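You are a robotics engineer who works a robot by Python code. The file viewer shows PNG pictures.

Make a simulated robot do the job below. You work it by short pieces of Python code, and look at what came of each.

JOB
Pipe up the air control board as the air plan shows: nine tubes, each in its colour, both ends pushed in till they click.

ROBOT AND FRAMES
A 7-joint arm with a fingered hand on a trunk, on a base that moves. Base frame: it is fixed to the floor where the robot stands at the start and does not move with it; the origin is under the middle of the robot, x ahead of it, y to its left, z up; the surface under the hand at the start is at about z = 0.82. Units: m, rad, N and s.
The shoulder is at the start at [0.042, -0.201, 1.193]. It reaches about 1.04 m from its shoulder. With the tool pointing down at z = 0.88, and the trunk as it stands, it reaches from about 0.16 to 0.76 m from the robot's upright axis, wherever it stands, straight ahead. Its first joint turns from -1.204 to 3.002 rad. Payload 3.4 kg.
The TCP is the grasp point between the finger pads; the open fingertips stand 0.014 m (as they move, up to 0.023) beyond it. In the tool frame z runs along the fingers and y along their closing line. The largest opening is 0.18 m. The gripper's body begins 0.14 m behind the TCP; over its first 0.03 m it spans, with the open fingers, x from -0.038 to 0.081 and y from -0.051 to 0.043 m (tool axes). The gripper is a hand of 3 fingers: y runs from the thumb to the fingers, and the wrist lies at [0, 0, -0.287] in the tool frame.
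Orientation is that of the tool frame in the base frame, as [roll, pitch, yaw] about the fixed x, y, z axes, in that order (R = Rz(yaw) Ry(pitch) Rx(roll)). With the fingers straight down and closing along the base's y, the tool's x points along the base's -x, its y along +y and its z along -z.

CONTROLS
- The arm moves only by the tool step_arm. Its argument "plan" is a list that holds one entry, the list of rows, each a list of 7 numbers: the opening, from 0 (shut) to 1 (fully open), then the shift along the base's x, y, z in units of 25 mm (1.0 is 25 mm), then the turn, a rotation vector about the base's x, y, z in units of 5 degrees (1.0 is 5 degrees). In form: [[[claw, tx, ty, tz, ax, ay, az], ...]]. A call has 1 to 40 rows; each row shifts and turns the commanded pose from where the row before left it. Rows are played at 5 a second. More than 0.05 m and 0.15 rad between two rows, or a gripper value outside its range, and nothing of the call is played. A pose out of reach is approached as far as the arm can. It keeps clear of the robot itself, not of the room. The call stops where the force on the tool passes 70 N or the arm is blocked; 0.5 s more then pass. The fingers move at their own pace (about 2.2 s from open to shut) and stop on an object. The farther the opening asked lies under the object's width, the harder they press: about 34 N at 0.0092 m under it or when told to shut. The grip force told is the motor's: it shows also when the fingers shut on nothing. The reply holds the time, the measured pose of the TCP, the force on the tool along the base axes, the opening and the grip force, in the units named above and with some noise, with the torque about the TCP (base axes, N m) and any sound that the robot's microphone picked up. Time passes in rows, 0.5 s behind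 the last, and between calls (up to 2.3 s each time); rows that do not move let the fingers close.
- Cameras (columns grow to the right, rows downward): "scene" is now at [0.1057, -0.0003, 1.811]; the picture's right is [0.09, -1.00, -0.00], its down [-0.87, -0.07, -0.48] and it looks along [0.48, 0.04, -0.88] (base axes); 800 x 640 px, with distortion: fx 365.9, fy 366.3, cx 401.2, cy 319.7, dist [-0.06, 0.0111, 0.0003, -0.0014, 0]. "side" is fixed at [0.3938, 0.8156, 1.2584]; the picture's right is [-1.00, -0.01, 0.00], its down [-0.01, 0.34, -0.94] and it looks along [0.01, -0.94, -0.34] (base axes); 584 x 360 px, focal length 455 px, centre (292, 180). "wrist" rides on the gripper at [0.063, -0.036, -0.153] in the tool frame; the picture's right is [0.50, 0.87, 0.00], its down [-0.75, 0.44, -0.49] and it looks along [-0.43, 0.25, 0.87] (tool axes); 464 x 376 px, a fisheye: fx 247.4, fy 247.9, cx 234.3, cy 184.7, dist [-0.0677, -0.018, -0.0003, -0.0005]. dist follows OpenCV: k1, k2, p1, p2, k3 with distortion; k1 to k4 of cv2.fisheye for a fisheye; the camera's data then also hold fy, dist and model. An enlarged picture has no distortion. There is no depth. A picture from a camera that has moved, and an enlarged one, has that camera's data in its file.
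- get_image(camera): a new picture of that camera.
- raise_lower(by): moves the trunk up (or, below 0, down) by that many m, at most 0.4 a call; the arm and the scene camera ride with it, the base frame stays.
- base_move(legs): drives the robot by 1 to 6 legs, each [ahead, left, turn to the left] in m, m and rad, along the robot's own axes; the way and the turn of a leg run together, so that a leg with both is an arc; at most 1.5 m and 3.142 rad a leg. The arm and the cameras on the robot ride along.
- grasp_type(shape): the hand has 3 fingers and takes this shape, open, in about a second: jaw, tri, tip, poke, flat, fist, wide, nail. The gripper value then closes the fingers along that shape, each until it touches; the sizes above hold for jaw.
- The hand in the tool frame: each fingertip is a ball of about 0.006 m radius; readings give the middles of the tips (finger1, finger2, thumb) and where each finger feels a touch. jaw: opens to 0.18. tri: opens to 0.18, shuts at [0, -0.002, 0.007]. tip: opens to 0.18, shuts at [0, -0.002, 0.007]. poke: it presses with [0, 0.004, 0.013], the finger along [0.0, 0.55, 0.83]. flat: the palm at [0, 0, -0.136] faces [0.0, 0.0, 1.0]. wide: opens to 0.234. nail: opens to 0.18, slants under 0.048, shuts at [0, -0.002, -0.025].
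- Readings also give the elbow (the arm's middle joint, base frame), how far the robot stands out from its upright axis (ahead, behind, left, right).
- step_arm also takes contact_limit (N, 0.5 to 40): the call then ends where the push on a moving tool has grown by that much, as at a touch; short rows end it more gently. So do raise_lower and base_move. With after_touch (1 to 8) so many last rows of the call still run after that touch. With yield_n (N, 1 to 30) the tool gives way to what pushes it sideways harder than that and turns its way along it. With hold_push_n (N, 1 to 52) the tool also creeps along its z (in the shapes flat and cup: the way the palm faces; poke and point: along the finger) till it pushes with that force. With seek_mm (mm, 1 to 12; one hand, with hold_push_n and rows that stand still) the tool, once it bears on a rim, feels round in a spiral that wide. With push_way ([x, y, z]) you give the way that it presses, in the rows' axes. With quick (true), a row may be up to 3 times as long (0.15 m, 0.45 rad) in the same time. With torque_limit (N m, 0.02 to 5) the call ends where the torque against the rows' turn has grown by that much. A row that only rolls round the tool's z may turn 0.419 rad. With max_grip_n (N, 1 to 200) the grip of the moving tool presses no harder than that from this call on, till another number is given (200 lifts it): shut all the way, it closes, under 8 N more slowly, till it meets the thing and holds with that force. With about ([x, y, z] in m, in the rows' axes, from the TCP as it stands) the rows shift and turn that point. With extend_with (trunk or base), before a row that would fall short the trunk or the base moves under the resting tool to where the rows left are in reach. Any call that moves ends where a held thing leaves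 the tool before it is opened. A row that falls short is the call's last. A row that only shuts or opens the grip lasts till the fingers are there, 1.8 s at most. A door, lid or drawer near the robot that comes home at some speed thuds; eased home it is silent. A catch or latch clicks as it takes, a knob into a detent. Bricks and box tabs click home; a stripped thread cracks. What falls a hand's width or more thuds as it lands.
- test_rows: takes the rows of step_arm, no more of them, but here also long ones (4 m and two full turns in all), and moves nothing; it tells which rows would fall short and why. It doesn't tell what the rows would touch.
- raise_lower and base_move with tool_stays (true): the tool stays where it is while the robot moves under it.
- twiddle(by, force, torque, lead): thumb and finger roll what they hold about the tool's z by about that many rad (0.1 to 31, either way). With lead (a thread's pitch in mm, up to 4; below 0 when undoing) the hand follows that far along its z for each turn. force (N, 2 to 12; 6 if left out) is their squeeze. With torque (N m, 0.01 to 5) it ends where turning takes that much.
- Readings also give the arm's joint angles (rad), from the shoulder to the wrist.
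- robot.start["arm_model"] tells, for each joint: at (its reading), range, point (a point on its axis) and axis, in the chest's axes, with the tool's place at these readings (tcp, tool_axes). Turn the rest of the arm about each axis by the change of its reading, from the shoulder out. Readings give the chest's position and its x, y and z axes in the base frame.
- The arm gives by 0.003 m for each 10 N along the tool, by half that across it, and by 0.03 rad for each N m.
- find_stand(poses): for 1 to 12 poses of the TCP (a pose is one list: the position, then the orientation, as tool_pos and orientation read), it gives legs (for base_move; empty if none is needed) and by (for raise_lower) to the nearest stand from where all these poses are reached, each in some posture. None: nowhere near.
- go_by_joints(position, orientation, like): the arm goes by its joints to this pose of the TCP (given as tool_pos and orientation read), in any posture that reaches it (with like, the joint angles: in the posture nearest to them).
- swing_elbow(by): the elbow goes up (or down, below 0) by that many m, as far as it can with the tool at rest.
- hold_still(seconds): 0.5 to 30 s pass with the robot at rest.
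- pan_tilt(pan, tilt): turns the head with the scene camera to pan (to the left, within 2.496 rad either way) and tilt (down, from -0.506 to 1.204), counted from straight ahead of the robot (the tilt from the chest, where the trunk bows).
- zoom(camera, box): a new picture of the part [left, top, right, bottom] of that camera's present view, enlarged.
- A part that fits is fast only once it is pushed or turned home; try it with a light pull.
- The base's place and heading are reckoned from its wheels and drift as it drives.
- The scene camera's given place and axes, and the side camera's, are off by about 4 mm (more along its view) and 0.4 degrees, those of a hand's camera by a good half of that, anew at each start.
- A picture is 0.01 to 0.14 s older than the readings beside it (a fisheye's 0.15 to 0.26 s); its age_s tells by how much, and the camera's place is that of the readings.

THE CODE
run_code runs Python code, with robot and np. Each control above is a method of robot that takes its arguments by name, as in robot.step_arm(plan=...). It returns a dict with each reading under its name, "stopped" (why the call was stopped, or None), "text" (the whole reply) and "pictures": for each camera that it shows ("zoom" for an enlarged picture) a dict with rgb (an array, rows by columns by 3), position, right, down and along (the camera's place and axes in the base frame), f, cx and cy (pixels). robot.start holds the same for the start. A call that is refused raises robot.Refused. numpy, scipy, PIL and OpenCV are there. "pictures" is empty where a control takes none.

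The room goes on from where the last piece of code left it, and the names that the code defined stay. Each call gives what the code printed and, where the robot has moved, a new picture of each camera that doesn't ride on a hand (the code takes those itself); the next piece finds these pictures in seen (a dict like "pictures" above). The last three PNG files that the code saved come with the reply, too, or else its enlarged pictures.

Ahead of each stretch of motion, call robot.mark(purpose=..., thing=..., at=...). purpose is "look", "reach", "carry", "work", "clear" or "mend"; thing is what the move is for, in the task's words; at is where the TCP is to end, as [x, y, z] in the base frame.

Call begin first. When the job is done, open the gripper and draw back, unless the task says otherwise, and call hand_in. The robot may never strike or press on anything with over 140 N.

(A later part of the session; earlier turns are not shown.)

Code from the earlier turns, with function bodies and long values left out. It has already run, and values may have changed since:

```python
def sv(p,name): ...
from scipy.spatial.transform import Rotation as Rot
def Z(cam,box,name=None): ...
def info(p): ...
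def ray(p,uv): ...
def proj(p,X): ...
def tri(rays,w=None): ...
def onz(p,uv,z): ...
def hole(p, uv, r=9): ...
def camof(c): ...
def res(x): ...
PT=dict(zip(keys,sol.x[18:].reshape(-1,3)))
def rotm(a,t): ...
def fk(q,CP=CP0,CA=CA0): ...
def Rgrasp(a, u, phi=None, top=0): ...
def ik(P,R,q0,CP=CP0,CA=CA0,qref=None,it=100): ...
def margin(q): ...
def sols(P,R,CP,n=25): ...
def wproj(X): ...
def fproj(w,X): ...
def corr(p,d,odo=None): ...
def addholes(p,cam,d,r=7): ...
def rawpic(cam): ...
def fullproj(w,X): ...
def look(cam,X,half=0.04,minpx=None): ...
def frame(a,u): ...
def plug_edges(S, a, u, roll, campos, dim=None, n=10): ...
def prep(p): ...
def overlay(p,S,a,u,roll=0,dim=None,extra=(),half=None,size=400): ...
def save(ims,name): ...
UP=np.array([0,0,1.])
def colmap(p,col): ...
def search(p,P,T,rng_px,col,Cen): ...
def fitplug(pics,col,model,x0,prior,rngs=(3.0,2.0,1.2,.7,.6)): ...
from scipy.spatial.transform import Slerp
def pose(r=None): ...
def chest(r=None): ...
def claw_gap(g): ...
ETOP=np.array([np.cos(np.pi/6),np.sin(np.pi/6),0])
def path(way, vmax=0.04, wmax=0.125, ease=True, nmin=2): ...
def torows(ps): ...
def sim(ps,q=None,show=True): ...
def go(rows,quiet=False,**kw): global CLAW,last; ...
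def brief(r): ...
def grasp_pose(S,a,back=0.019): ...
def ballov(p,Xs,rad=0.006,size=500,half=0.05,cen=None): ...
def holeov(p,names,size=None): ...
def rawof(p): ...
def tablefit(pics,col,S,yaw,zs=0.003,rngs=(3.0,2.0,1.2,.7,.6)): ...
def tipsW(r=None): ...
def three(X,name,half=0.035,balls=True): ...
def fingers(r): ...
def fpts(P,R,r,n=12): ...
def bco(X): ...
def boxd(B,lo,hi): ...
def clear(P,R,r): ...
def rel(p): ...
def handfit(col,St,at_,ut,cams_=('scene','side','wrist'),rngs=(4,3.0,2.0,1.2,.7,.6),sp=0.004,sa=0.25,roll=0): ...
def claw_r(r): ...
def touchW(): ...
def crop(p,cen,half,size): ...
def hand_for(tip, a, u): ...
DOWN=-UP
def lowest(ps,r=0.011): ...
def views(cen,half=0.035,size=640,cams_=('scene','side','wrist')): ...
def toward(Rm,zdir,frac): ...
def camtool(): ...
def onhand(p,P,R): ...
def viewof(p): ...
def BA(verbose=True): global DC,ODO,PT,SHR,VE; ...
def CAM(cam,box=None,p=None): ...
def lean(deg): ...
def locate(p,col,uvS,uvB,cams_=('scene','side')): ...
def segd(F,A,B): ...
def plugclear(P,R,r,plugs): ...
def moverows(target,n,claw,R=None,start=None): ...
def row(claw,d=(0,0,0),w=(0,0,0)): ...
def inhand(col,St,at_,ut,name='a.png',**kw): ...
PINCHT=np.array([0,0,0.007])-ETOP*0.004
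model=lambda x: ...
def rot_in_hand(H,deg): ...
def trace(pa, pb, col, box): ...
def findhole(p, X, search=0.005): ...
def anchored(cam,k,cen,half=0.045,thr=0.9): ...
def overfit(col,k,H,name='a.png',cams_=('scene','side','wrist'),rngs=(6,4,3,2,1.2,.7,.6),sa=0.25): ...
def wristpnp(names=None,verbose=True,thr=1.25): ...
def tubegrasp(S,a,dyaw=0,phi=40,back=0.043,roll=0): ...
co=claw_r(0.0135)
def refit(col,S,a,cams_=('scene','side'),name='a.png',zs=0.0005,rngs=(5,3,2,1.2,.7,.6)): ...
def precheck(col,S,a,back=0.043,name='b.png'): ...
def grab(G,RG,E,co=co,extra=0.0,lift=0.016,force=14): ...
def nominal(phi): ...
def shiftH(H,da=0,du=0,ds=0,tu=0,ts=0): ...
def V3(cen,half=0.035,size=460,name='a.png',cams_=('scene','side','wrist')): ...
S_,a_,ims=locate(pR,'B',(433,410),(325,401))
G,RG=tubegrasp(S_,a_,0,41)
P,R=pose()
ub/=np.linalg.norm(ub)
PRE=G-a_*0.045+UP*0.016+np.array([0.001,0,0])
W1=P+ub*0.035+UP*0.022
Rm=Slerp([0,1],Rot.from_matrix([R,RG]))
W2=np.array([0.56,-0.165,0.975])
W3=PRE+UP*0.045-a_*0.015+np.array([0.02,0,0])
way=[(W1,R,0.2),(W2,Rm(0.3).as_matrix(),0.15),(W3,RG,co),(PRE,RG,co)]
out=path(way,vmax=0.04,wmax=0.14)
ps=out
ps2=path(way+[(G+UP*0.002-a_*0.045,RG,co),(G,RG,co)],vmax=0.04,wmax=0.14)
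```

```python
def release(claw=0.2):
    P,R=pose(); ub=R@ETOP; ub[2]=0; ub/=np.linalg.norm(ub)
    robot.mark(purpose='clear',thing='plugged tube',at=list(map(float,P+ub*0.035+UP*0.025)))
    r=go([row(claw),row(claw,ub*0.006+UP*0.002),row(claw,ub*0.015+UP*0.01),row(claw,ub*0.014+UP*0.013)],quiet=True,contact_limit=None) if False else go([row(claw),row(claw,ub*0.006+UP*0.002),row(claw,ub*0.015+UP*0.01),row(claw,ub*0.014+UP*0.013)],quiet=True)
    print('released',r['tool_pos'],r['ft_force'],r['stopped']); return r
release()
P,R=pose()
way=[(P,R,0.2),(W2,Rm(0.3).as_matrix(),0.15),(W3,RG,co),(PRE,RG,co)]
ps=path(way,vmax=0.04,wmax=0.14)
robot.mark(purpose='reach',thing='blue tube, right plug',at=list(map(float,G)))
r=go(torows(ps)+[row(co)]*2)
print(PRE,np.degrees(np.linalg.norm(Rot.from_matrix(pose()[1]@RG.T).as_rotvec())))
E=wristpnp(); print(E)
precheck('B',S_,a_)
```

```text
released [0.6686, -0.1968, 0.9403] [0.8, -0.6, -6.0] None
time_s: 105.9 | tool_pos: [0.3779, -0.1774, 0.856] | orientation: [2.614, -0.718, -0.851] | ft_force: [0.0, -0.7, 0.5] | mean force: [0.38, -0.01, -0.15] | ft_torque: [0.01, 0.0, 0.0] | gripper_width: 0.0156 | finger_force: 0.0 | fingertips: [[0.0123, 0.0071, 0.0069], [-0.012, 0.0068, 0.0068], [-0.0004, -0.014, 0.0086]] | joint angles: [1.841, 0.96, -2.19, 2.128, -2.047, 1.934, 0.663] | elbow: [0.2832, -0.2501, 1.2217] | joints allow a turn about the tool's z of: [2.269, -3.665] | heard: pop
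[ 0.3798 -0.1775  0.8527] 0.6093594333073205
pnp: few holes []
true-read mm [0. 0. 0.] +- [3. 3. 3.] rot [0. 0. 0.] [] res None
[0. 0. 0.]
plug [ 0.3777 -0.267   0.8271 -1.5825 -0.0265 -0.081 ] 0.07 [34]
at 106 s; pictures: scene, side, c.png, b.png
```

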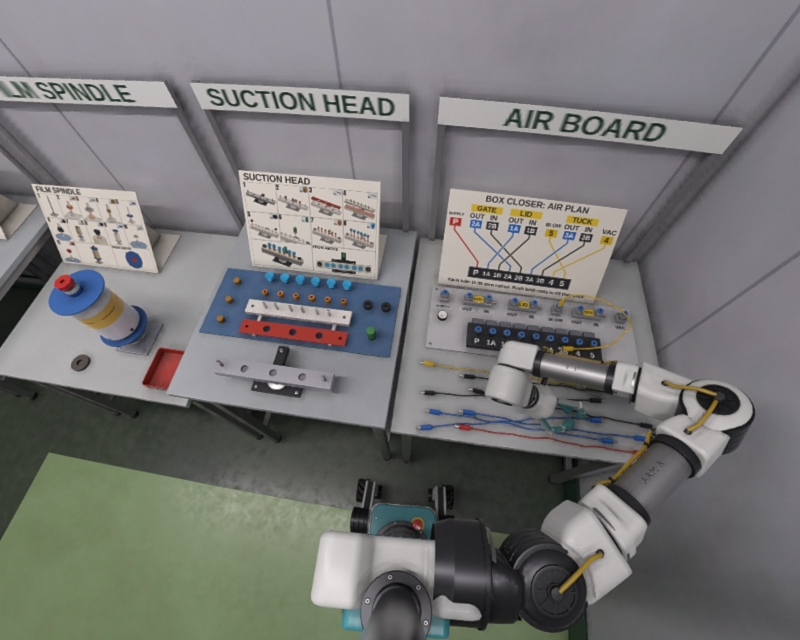

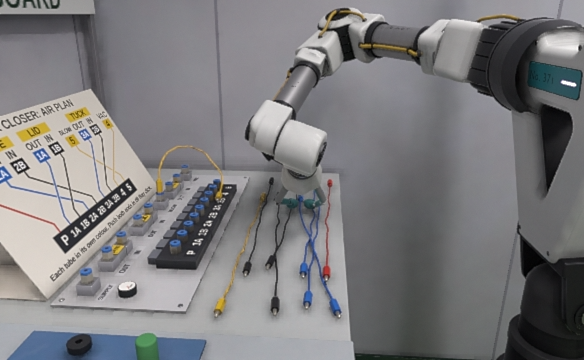

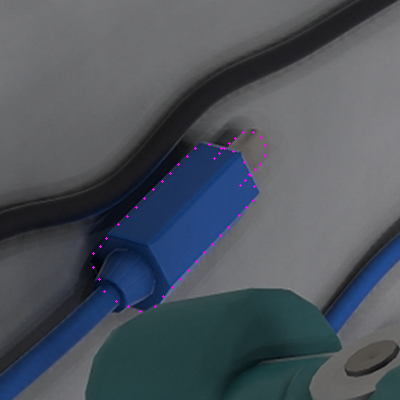

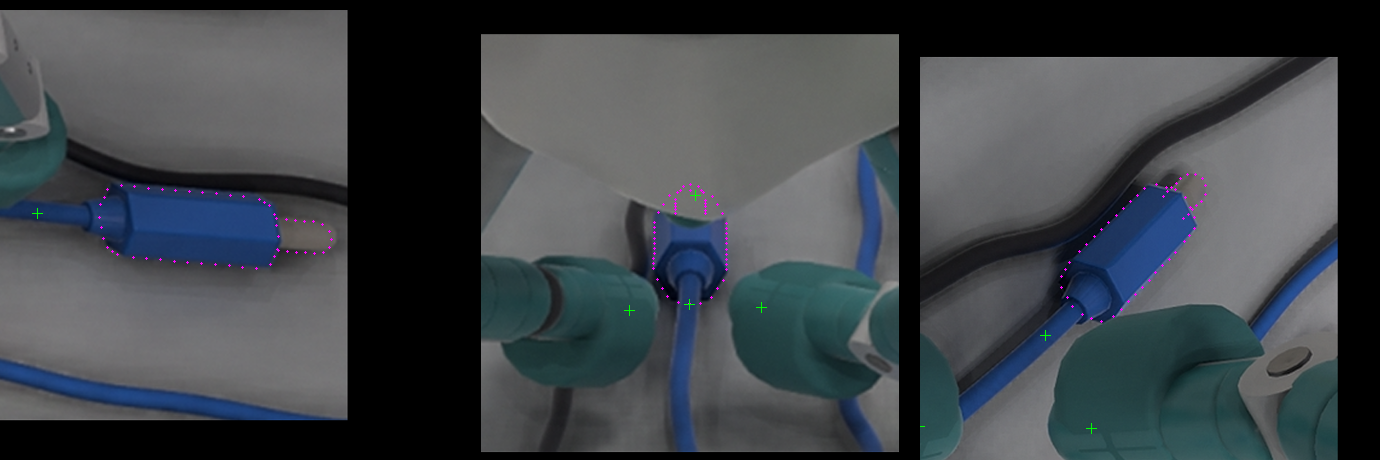

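```python
p1=look('scene',[0.63,-0.24,0.88],0.19); sv(p1,'a.png')
p2=look('side',[0.63,-0.24,0.90],0.16); sv(p2,'b.png')
p3=robot.get_image(camera='wrist')['pictures']['wrist']; sv(p3,'c.png')
```

```text
at 106 s; pictures: a.png, b.png, c.png
```

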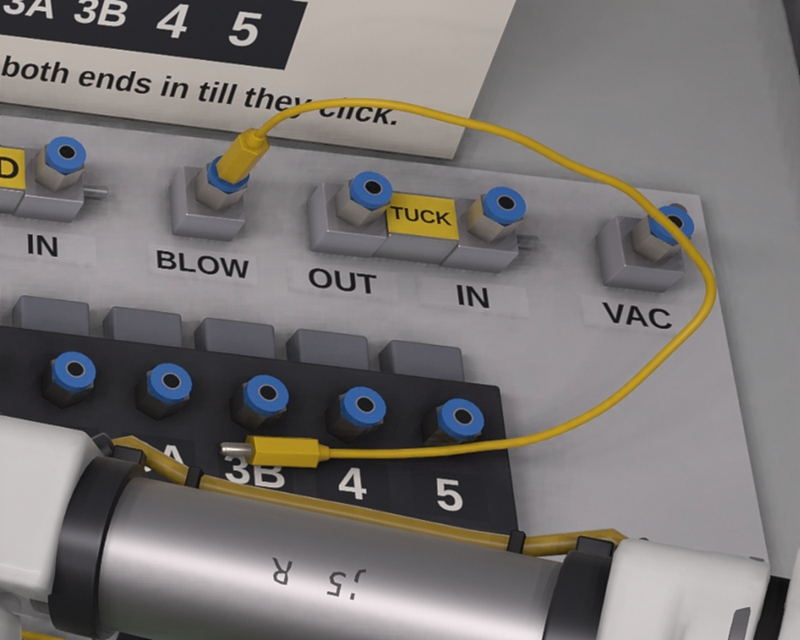

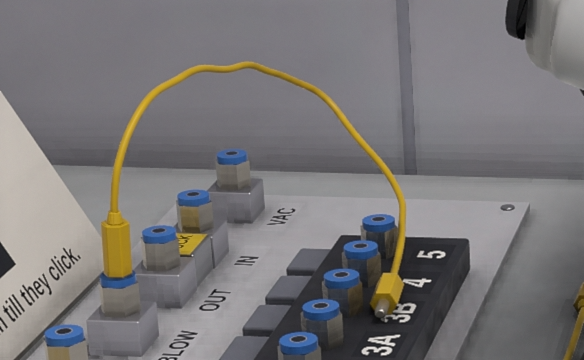

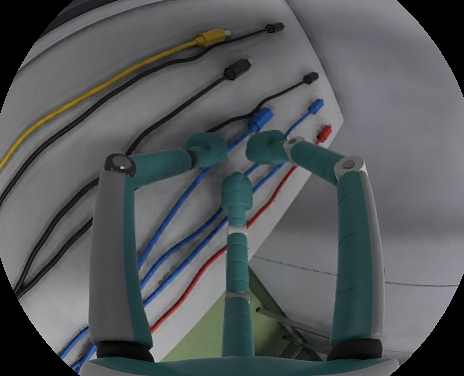

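```python
E=np.array([0.0003,-0.001,0])
P,R=pose()
# commanded pose is PRE
rows=[row(co,[0,0,-0.006]),row(co,[0,0,-0.005]),row(co,a_*0.004-UP*0.003)]+[row(co,a_*0.008)]*5+[row(co)]*2
r=go(rows,contact_limit=4)
print(G)
precheck('B',S_,a_)
```

```text
time_s: 108.8 | tool_pos: [0.3787, -0.2209, 0.8416] | orientation: [2.613, -0.718, -0.853] | ft_force: [0.5, 0.3, -1.0] | mean force: [0.11, 0.02, 0.11] | ft_torque: [-0.01, -0.04, 0.01] | gripper_width: 0.0156 | finger_force: 0.0 | fingertips: [[0.0123, 0.0071, 0.0069], [-0.012, 0.0068, 0.0068], [-0.0004, -0.014, 0.0086]] | joint angles: [1.861, 1.07, -2.236, 2.11, -2.145, 1.881, 0.559] | elbow: [0.25, -0.274, 1.2157] | joints allow a turn about the tool's z of: [2.443, -3.665]
[ 0.3782 -0.2225  0.8367]
plug [ 0.3821 -0.2635  0.8271 -1.5541 -0.1527  0.1646] 0.18 [13]
at 109 s; pictures: scene, side, c.png, b.png
```

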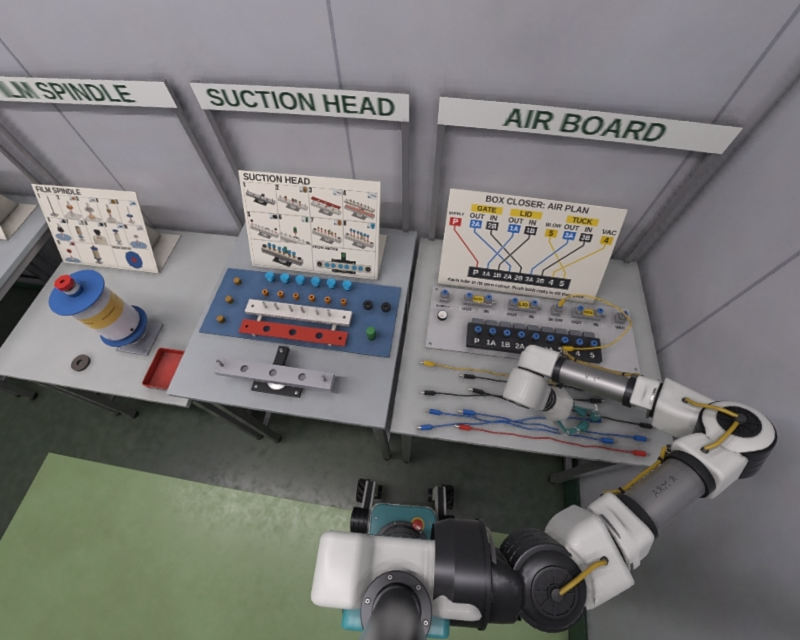

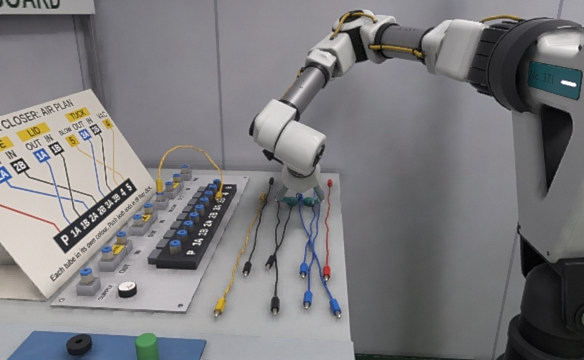

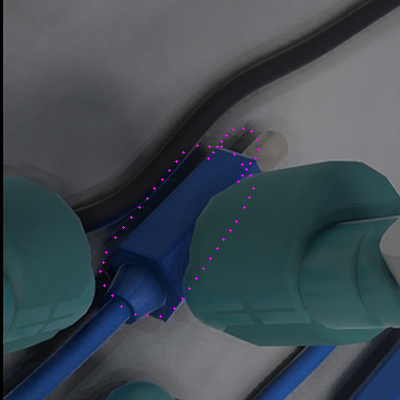

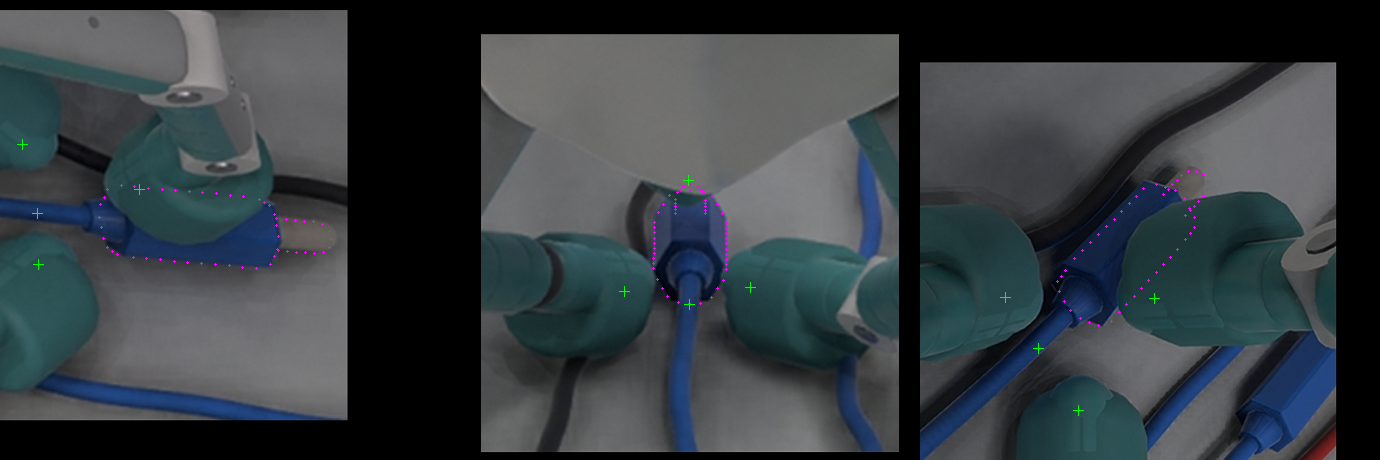

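```python
r=go([row(co,[-0.003,0,-0.001])]+[row(co,-UP*0.002)]*6+[row(co)]*2,contact_limit=4)
print(tipsW(),touchW())
precheck('B',S_,a_)
```

```text
time_s: 110.4 | tool_pos: [0.3752, -0.2214, 0.8373] | orientation: [2.613, -0.718, -0.853] | ft_force: [0.0, -0.9, 2.0] | ft_torque: [-0.04, -0.02, 0.0] | gripper_width: 0.0157 | finger_force: 0.1 | fingertips: [[0.0123, 0.0071, 0.0069], [-0.012, 0.0068, 0.0068], [-0.0003, -0.0134, 0.0062]] | touch: [-, -, [-0.0038, -0.0141, 0.0135]] | joint angles: [1.848, 1.072, -2.238, 2.114, -2.154, 1.878, 0.567] | elbow: [0.2491, -0.2762, 1.2158] | joints allow a turn about the tool's z of: [2.443, -3.665] | stopped in row 6: the force on the tool changed by as much as was asked; the commanded pose now lies on the row's line, as far along as the tool got
[[ 0.3751 -0.2359  0.8436]
 [ 0.3633 -0.2219  0.8276]
 [ 0.3867 -0.2217  0.828 ]] [None, None, [0.3855, -0.225, 0.8207]]
plug [ 0.3823 -0.2669  0.8272 -1.4023 -0.001   0.0128] 0.11 [8]
at 110 s; pictures: scene, side, c.png, b.png
```

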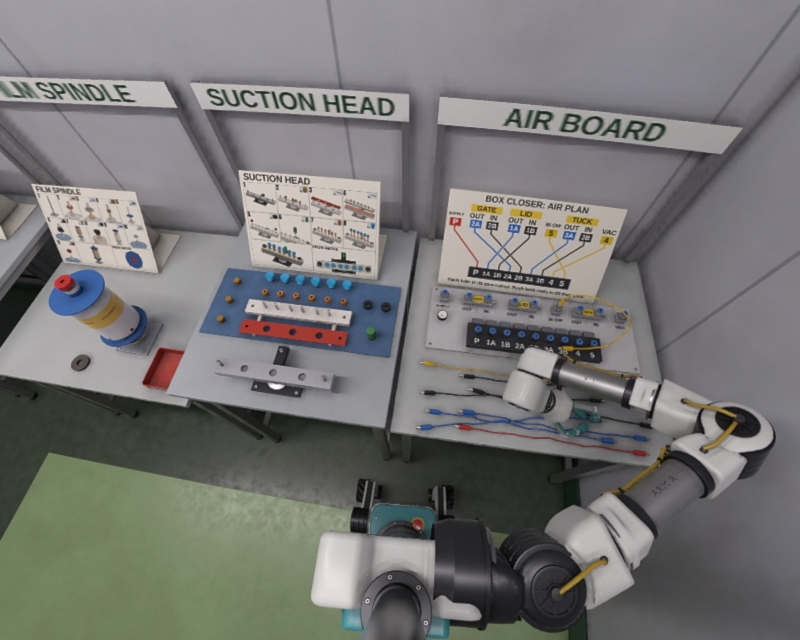

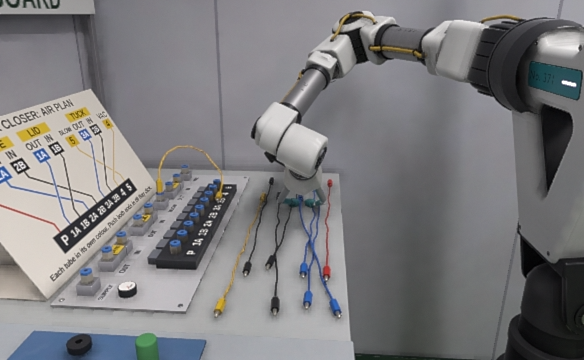

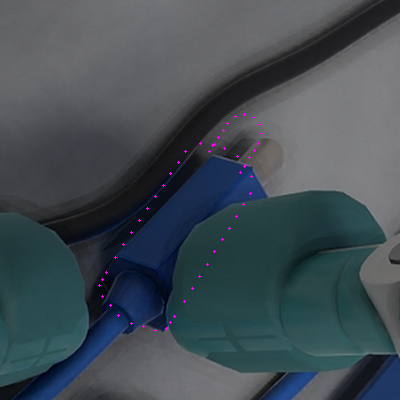

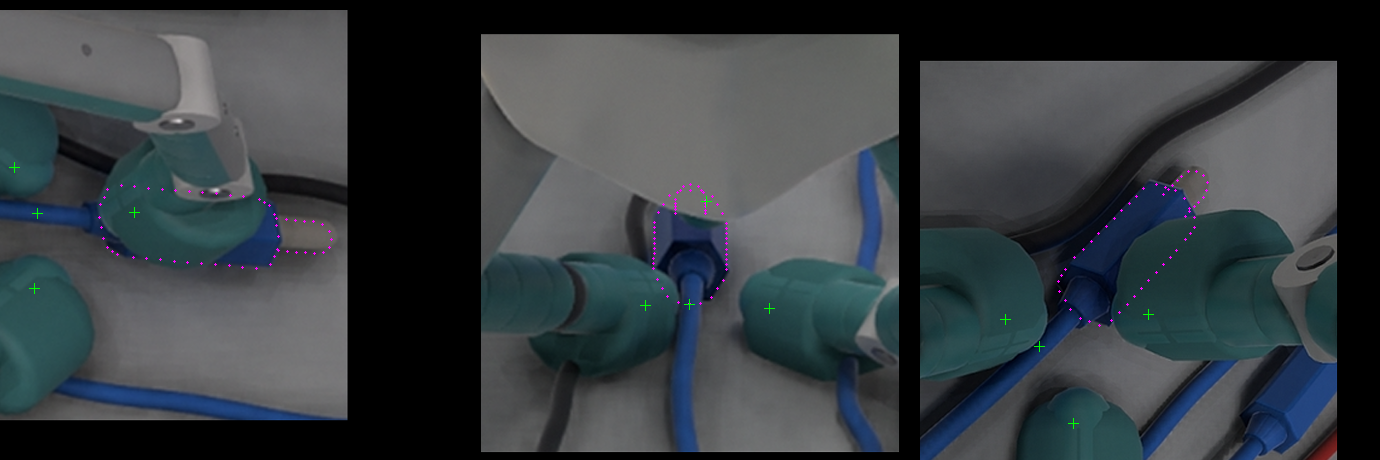

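```python
r=go([row(co,[0.001,0,-0.002]),row(0,[0.001,0,-0.002]),row(0,-UP*0.0015),row(0),row(0)],max_grip_n=14)
print(tipsW(),touchW())
robot.mark(purpose='carry',thing='blue tube, right plug to 1A',at=list(map(float,PT['1A']+UP*0.07)))
r=go([row(0,UP*0.008)]*4+[row(0)]*2)
H=shiftH(nominal(41),0.002,0,0.003,0,0.1)
P,R=pose(); print(H)
V3(P+a_*0.025-UP*0.008,0.045)
```

```text
time_s: 112.0 | tool_pos: [0.3789, -0.2215, 0.8332] | orientation: [2.613, -0.723, -0.85] | ft_force: [0.9, 0.2, 4.1] | mean force: [1.65, 1.68, 6.75] | ft_torque: [-0.05, -0.01, 0.01] | gripper_width: 0.0 | finger_force: 14.3 | fingertips: [[0.002, 0.0041, 0.0079], [-0.0033, 0.0054, 0.0082], [-0.0003, -0.0034, 0.0076]] | joint angles: [1.838, 1.065, -2.236, 2.103, -2.161, 1.871, 0.571] | elbow: [0.2511, -0.276, 1.2164] | joints allow a turn about the tool's z of: [2.443, -3.665]
[[ 0.3763 -0.23    0.831 ]
 [ 0.3726 -0.2276  0.8277]
 [ 0.3817 -0.226   0.8268]] []
time_s: 113.6 | tool_pos: [0.3767, -0.2204, 0.8627] | orientation: [2.612, -0.717, -0.851] | ft_force: [-0.1, -0.5, -0.3] | mean force: [-0.05, 0.13, 0.25] | ft_torque: [0.02, 0.04, 0.01] | gripper_width: 0.0 | finger_force: 6.3 | fingertips: [[0.002, 0.0041, 0.0079], [-0.0031, 0.0057, 0.008], [-0.0008, -0.0038, 0.0081]] | joint angles: [1.901, 1.1, -2.213, 2.14, -2.128, 1.922, 0.524] | elbow: [0.237, -0.2802, 1.2263] | joints allow a turn about the tool's z of: [2.443, -3.491]
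{'S': array([0.0193, 0.0187, 0.0416]), 'a': array([0.5156, 0.4126, 0.751 ]), 'u': array([ 0.6536,  0.3774, -0.6561])}
at 114 s; pictures: scene, side, a.png
```

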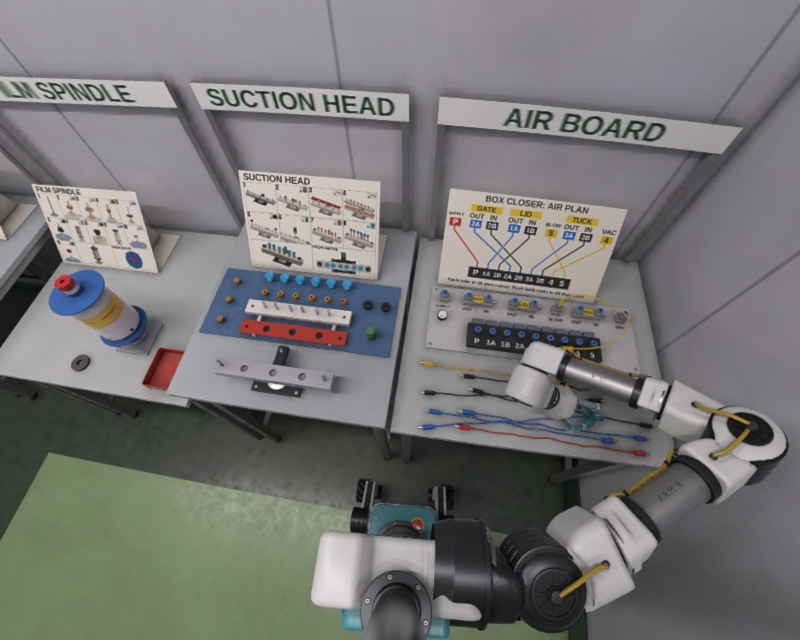

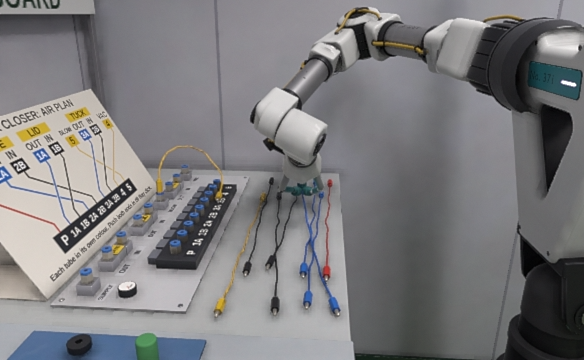

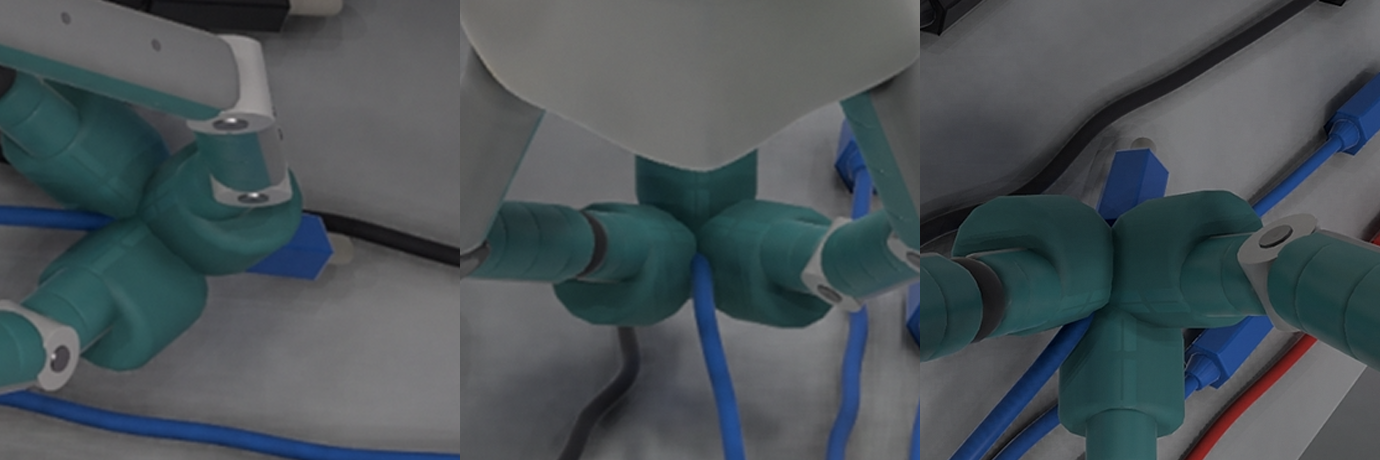

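```python
P,R=pose()
for tu in (-0.3,0.3):
    h=shiftH(nominal(41),0,0,0,tu,0); print(tu,P+R@h['S'],R@h['a'])
aw=np.array([0,-np.cos(0.35),-np.sin(0.35)])
Sw=P+R@PINCHT+aw*0.041
h=dict(S=R.T@(Sw-P),a=R.T@aw); u=ETOP-h['a']*(ETOP@h['a']); h['u']=u/np.linalg.norm(u)
out=inhand('B',h['S'],h['a'],h['u'])
print(out)
```

```text
-0.3 [ 0.3764 -0.2657  0.8451] [-0.0069 -0.9599 -0.2803]
0.3 [ 0.3764 -0.2655  0.8658] [-0.0062 -0.9557  0.2943]
plug [ 0.3784 -0.2669  0.8356] [ 0.007 -0.857 -0.516] roll 0.23 0.06 [7, 0, 17]
tips (along,up,side) [[-0.0454, 0.0016, 0.004], [-0.0459, -0.002, 0.0079], [-0.0462, -0.0047, -0.0015]] phi 9.5
{'S': array([0.0094, 0.0031, 0.0529]), 'a': array([0.1498, 0.0709, 0.9862]), 'u': array([ 0.8541,  0.4931, -0.1652])}
at 114 s; pictures: a.png
```

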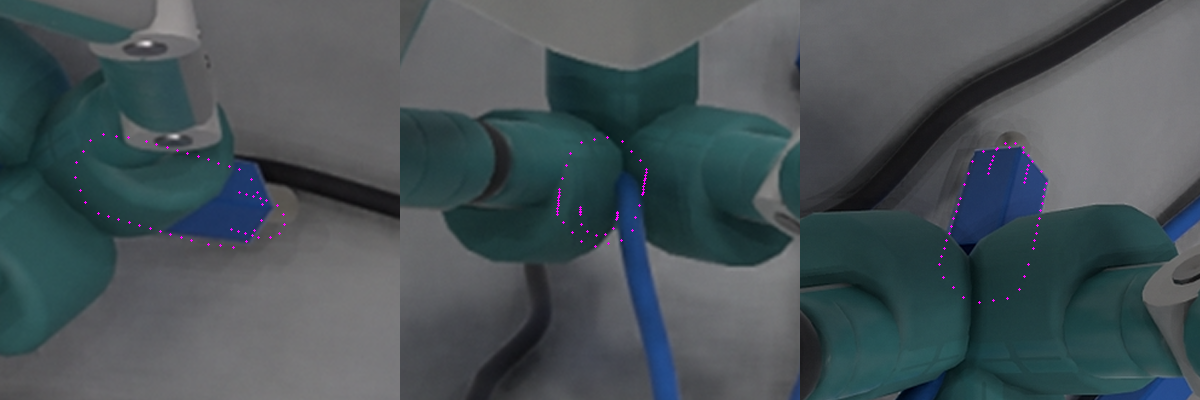

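```python
H=out
P,R=pose()
Ph,Rh=hand_for(PT['1A']+UP*0.025,DOWN,lean(-40))
Rm=Slerp([0,1],Rot.from_matrix([R,Rh]))
way=[(P,R,0),(P+np.array([0.02,0.025,0.05]),Rm(0.12).as_matrix(),0),(np.array([0.51,-0.075,0.965]),Rm(0.65).as_matrix(),0),(Ph+np.array([-0.015,-0.012,0.012]),Rh,0),(Ph,Rh,0)]
ps=path(way,vmax=0.03,wmax=0.125)
sim(ps[::3]+[ps[-1]]); lowest(ps[::2],0.0045); print(len(ps),Ph)
```

```text
True [ 2.    1.12 -2.1   2.08 -1.95  1.93  0.51] elbow [ 0.23 -0.29  1.24] wrist [ 0.41 -0.    1.13]
True [ 2.01  1.08 -1.95  1.9  -1.72  1.84  0.62] elbow [ 0.24 -0.28  1.25] wrist [ 0.47 -0.01  1.2 ]
True [ 1.97  1.02 -1.85  1.72 -1.55  1.7   0.77] elbow [ 0.26 -0.26  1.26] wrist [ 0.52 -0.01  1.25]
True [ 1.91  0.97 -1.78  1.6  -1.45  1.52  0.94] elbow [ 0.28 -0.25  1.25] wrist [ 0.55 -0.02  1.26]
True [ 1.85  0.91 -1.75  1.52 -1.42  1.4   1.02] elbow [ 0.3  -0.23  1.24] wrist [ 0.57 -0.01  1.24]
True [ 1.85  0.91 -1.75  1.52 -1.42  1.4   1.02] elbow [ 0.3  -0.23  1.24] wrist [ 0.57 -0.01  1.24]
[ 0.378 -0.278  0.829] fingers: table 0.035 manifold 0.131 fit 0.171
[ 0.387 -0.261  0.86 ] fingers: table 0.07 manifold 0.137 fit 0.166
[ 0.409 -0.225  0.883] fingers: table 0.099 manifold 0.145 fit 0.163
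[ 0.444 -0.177  0.895] fingers: table 0.119 manifold 0.138 fit 0.156
[ 0.484 -0.124  0.902] fingers: table 0.133 manifold 0.124 fit 0.137
[ 0.524 -0.072  0.904] fingers: table 0.139 manifold 0.117 fit 0.116
[ 0.567 -0.019  0.905] fingers: table 0.142 manifold 0.117 fit 0.102
[0.603 0.019 0.9  ] fingers: table 0.137 manifold 0.112 fit 0.092
16 [0.6096 0.0257 0.9596]
at 114 s; pictures: none, as the robot has not moved
```

```python
r=go(torows(ps)+[row(0)]*2)
V3(PT['1A']+UP*0.04,0.05,name='b.png')
H1=overfit('B','1A',H,rngs=(12,8,5,3,2,1.2,0.7,0.6))
```

```text
time_s: 117.1 | tool_pos: [0.6095, 0.023, 0.9614] | orientation: [-3.069, 0.149, -1.98] | ft_force: [-0.5, -0.6, -0.3] | mean force: [0.79, 0.74, -0.21] | ft_torque: [0.02, -0.01, 0.01] | gripper_width: 0.0 | finger_force: 6.5 | fingertips: [[0.002, 0.0041, 0.0079], [-0.0031, 0.0057, 0.008], [-0.0008, -0.0038, 0.0081]] | joint angles: [1.876, 0.908, -1.765, 1.536, -1.419, 1.401, 1.028] | elbow: [0.2996, -0.2345, 1.2469] | joints allow a turn about the tool's z of: [1.92, -4.014]
scene hole shift mm [ 0.1 -0. ] score 1.84
side hole shift mm [0.2 0.2] score 1.46
wrist hole shift mm [-0.4 -2.8] score 1.64
tip-hole mm [-5.6 -5.4 29. ] axis [-0.116 -0.172 -0.978] fit 0.11 [17, 31, 17] [-0.001 -0.004  0.005  0.199 -0.07  -0.316]
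at 117 s; pictures: scene, side, b.png, a.png
```

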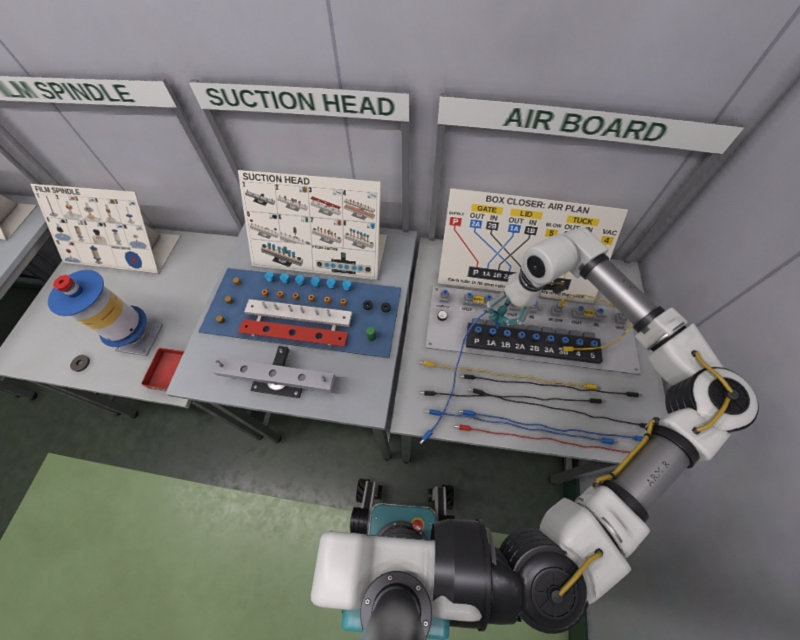

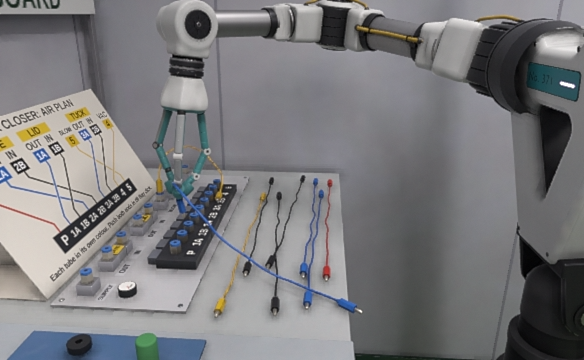

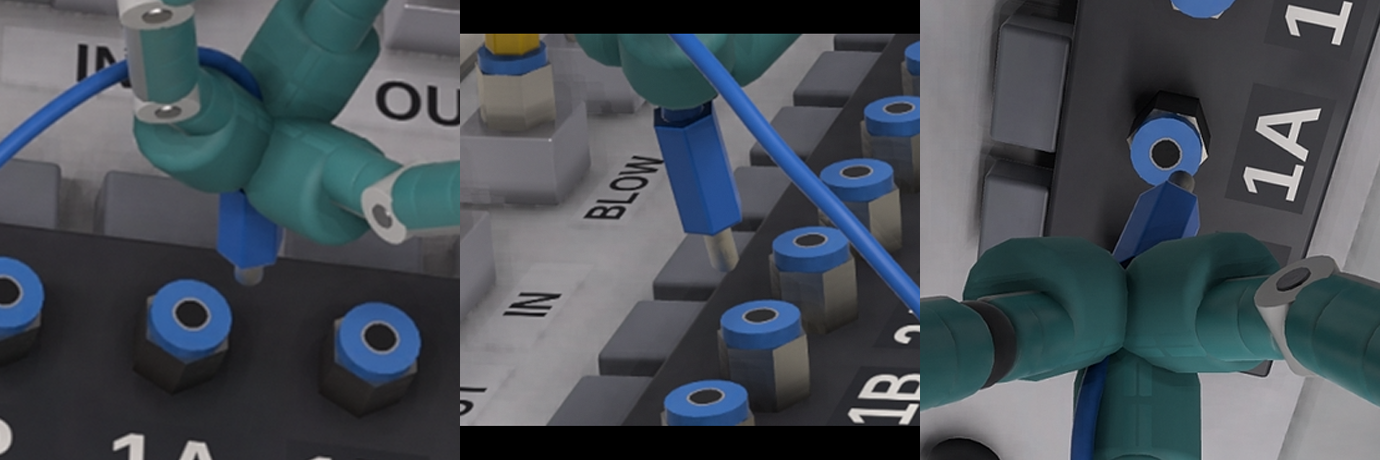

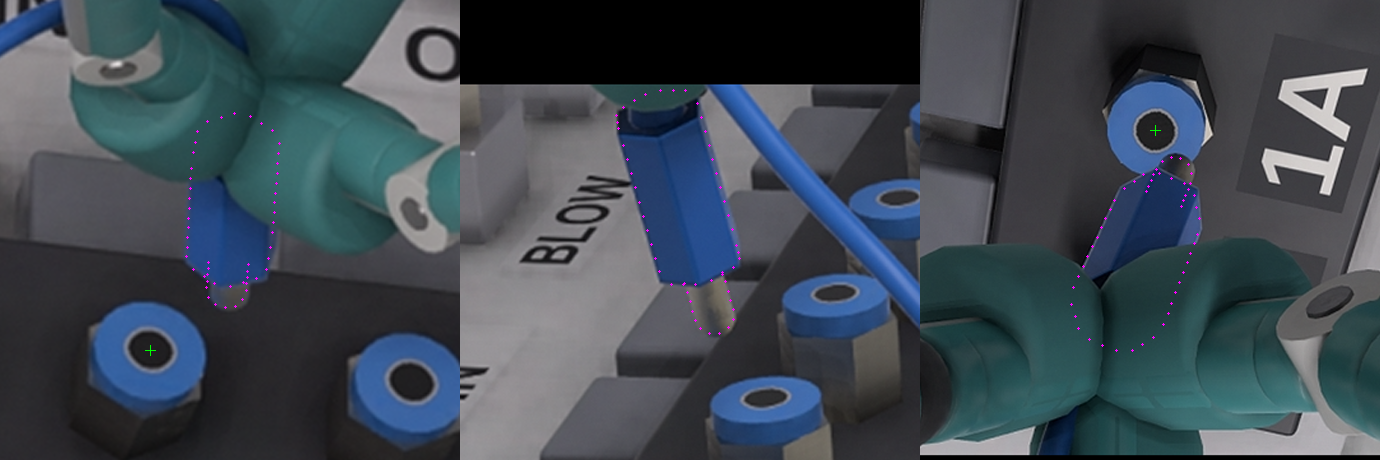

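```python
pl=look('scene',[0.36,0.16,0.83],0.14); sv(pl,'a.png')
ps_=look('side',[0.36,0.16,0.83],0.14); sv(ps_,'b.png')
print(H1)
```

```text
{'S': array([0.011 , 0.0064, 0.0505]), 'a': array([0.3467, 0.1062, 0.9319]), 'u': array([ 0.802 ,  0.4817, -0.3533])}
at 117 s; pictures: a.png, b.png
```

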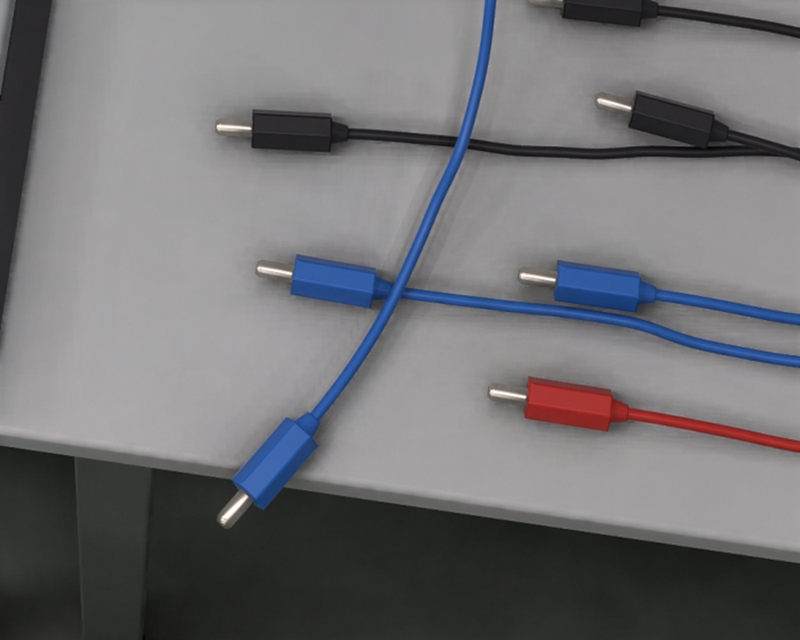

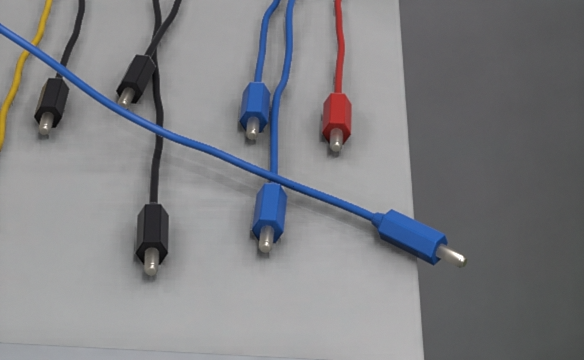

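```python
H=H1; P,R=pose()
Ph,Rh=hand_for(PT['1A']+UP*0.012,DOWN,lean(-8))
Rm=Slerp([0,1],Rot.from_matrix([R,Rh]))
ps=path([(P,R,0),((P+Ph)/2+UP*0.007,Rm(0.65).as_matrix(),0),(Ph,Rh,0)],vmax=0.012,wmax=0.125)
r=go(torows(ps)+[row(0)]*2)
H1=overfit('B','1A',H,rngs=(8,5,3,2,1.2,0.7,0.6))
ps_=look('side',[0.36,0.16,0.83],0.14); sv(ps_,'b.png')
```

```text
time_s: 119.2 | tool_pos: [0.6038, 0.0217, 0.9421] | orientation: [-3.03, 0.355, -2.523] | ft_force: [-0.3, -0.8, -0.3] | mean force: [-0.03, 0.0, -0.19] | ft_torque: [-0.02, -0.02, -0.02] | gripper_width: 0.0 | finger_force: 6.1 | fingertips: [[0.002, 0.0041, 0.0079], [-0.0031, 0.0057, 0.008], [-0.0008, -0.0038, 0.0081]] | joint angles: [1.852, 1.04, -1.773, 1.787, -1.639, 1.194, 1.74] | elbow: [0.2598, -0.2667, 1.2379] | joints allow a turn about the tool's z of: [1.222, -4.712]
scene hole shift mm [-0.   0.2] score 1.71
side hole shift mm [0.2 0.2] score 1.44
wrist hole shift mm [ 0.8 -1.4] score 1.74
tip-hole mm [-2.5  0.1 11.1] axis [-0.033 -0.024 -0.999] fit 0.11 [12, 28, 18] [-0.001  0.001 -0.001  0.034 -0.023 -0.425]
at 120 s; pictures: scene, side, a.png, b.png
```

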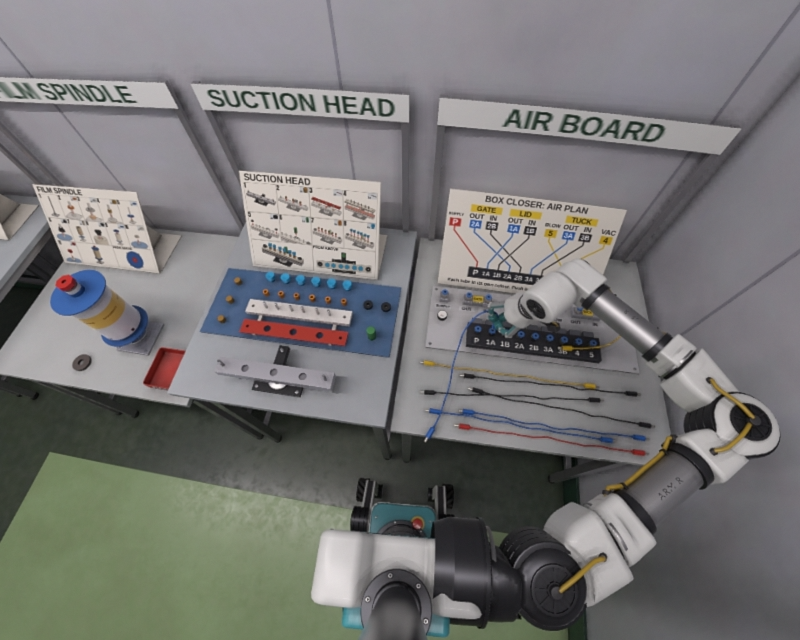

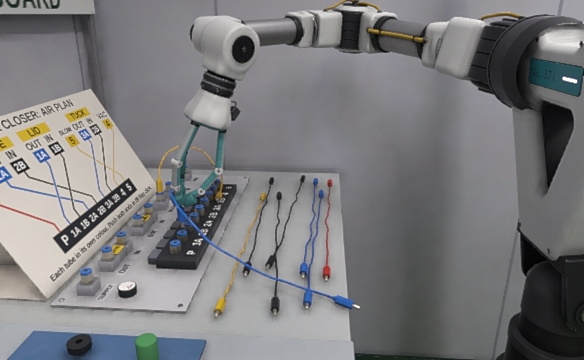

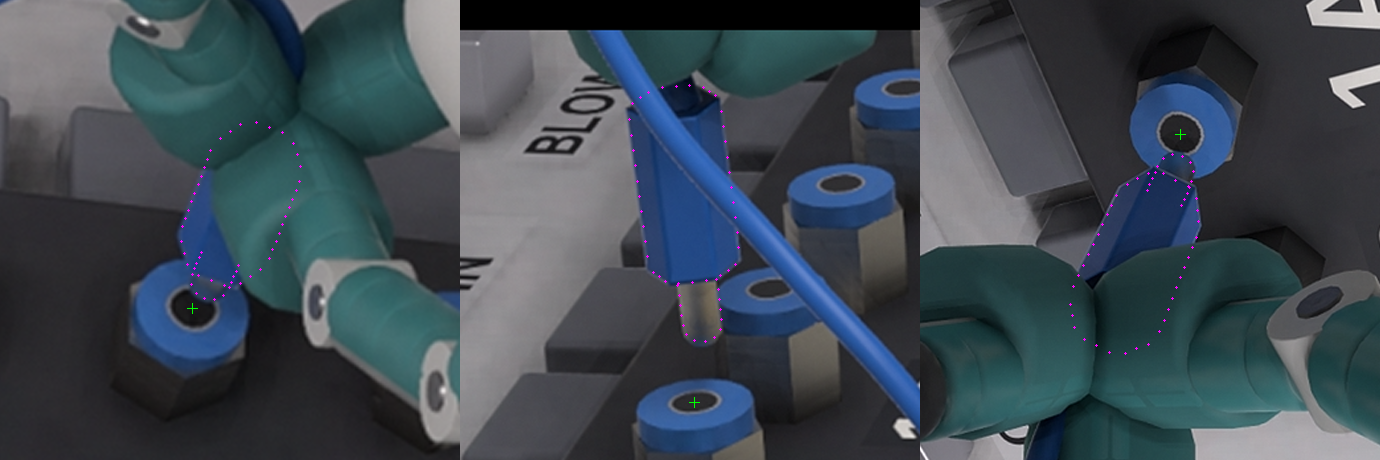

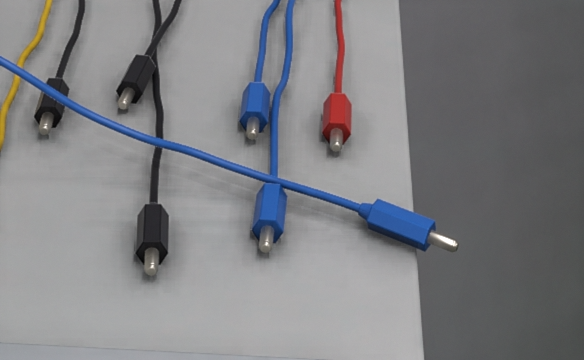

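```python
def tohole(k,h=0.0025,n=2):
    P,R=pose(); Pt,Rt=hand_for(PT[k]+UP*h,DOWN,R@H['u'])
    return go(moverows(Pt,n,0,Rt)+[row(0)]*2,quiet=True,contact_limit=4)
H=H1
robot.mark(purpose='work',thing='blue plug into 1A',at=list(map(float,PT['1A']+UP*0.045)))
r=tohole('1A',0.003); print(r['tool_pos'],r['stopped'])
H1=overfit('B','1A',H)
```

```text
[0.606, 0.0189, 0.9348] None
scene hole shift mm [-0.2  0.4] score 1.25
side hole shift mm [0.1 0.2] score 1.58
wrist hole shift mm [-0.8 -1.4] score 1.04
tip-hole mm [ 0.4 -0.1  2.7] axis [-0.007  0.013 -1.   ] fit 0.08 [12, 28, 16] [0.001 0.001 0.    0.006 0.012 0.514]
at 121 s; pictures: scene, side, a.png
```

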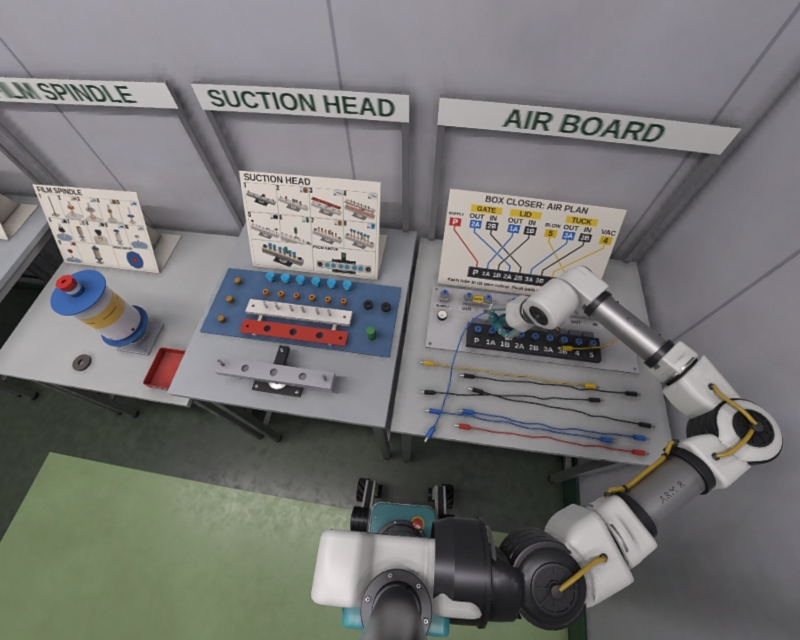

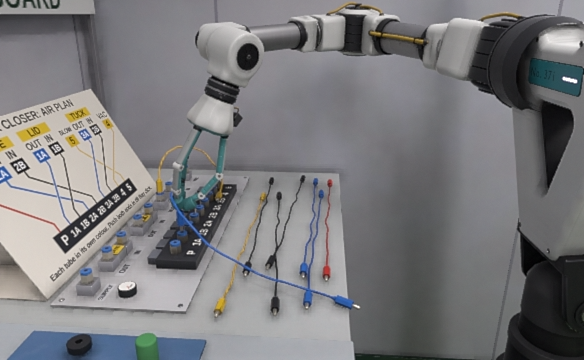

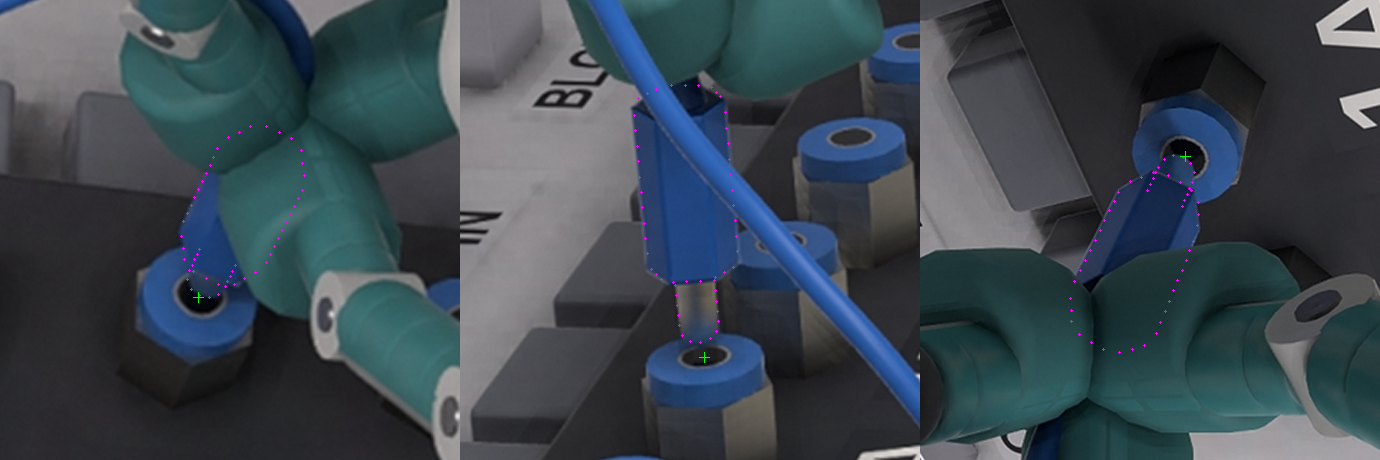

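```python
def tiperr(k):
    P,R=pose(); return P+R@(H['S']+H['a']*0.013)-PT[k]
def enter(col,k,gain=0.6):
    e=tiperr(k); print('err',e*1000)
    d=-e*gain; d[2]=-0.001
    r=go([row(0,d)]+[row(0,-UP*0.002)]*7+[row(0)]*2,contact_limit=4)
    return overfit(col,k,H)
H=H1
H1=enter('B','1A')
```

```text
err [ 0.3583 -0.1425  2.7447]
time_s: 122.8 | tool_pos: [0.605, 0.0194, 0.9251] | orientation: [-3.034, 0.397, -2.524] | ft_force: [0.1, 0.4, -1.0] | ft_torque: [-0.02, -0.01, -0.05] | gripper_width: 0.0 | finger_force: 13.3 | fingertips: [[0.0025, 0.0035, 0.0076], [-0.0031, 0.0057, 0.008], [0.0008, -0.0042, 0.0072]] | joint angles: [1.812, 1.07, -1.772, 1.808, -1.676, 1.129, 1.745] | elbow: [0.2492, -0.2726, 1.2291] | joints allow a turn about the tool's z of: [1.222, -4.712] | stopped in row 8: the force on the tool changed by as much as was asked; the commanded pose now lies on the row's line, as far along as the tool got
scene hole shift mm [-1.2  2.1] score -0.05
side hole shift mm [0.1 0.3] score 0.95
wrist hole shift mm [-0.1 -3.6] score 0.48
tip-hole mm [ 0.2 -2.8 -6.6] axis [ 0.005 -0.09  -0.996] fit 0.11 [4, 30, 11] [-0.    -0.     0.002 -0.005 -0.106 -0.407]
at 123 s; pictures: scene, side, a.png
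```

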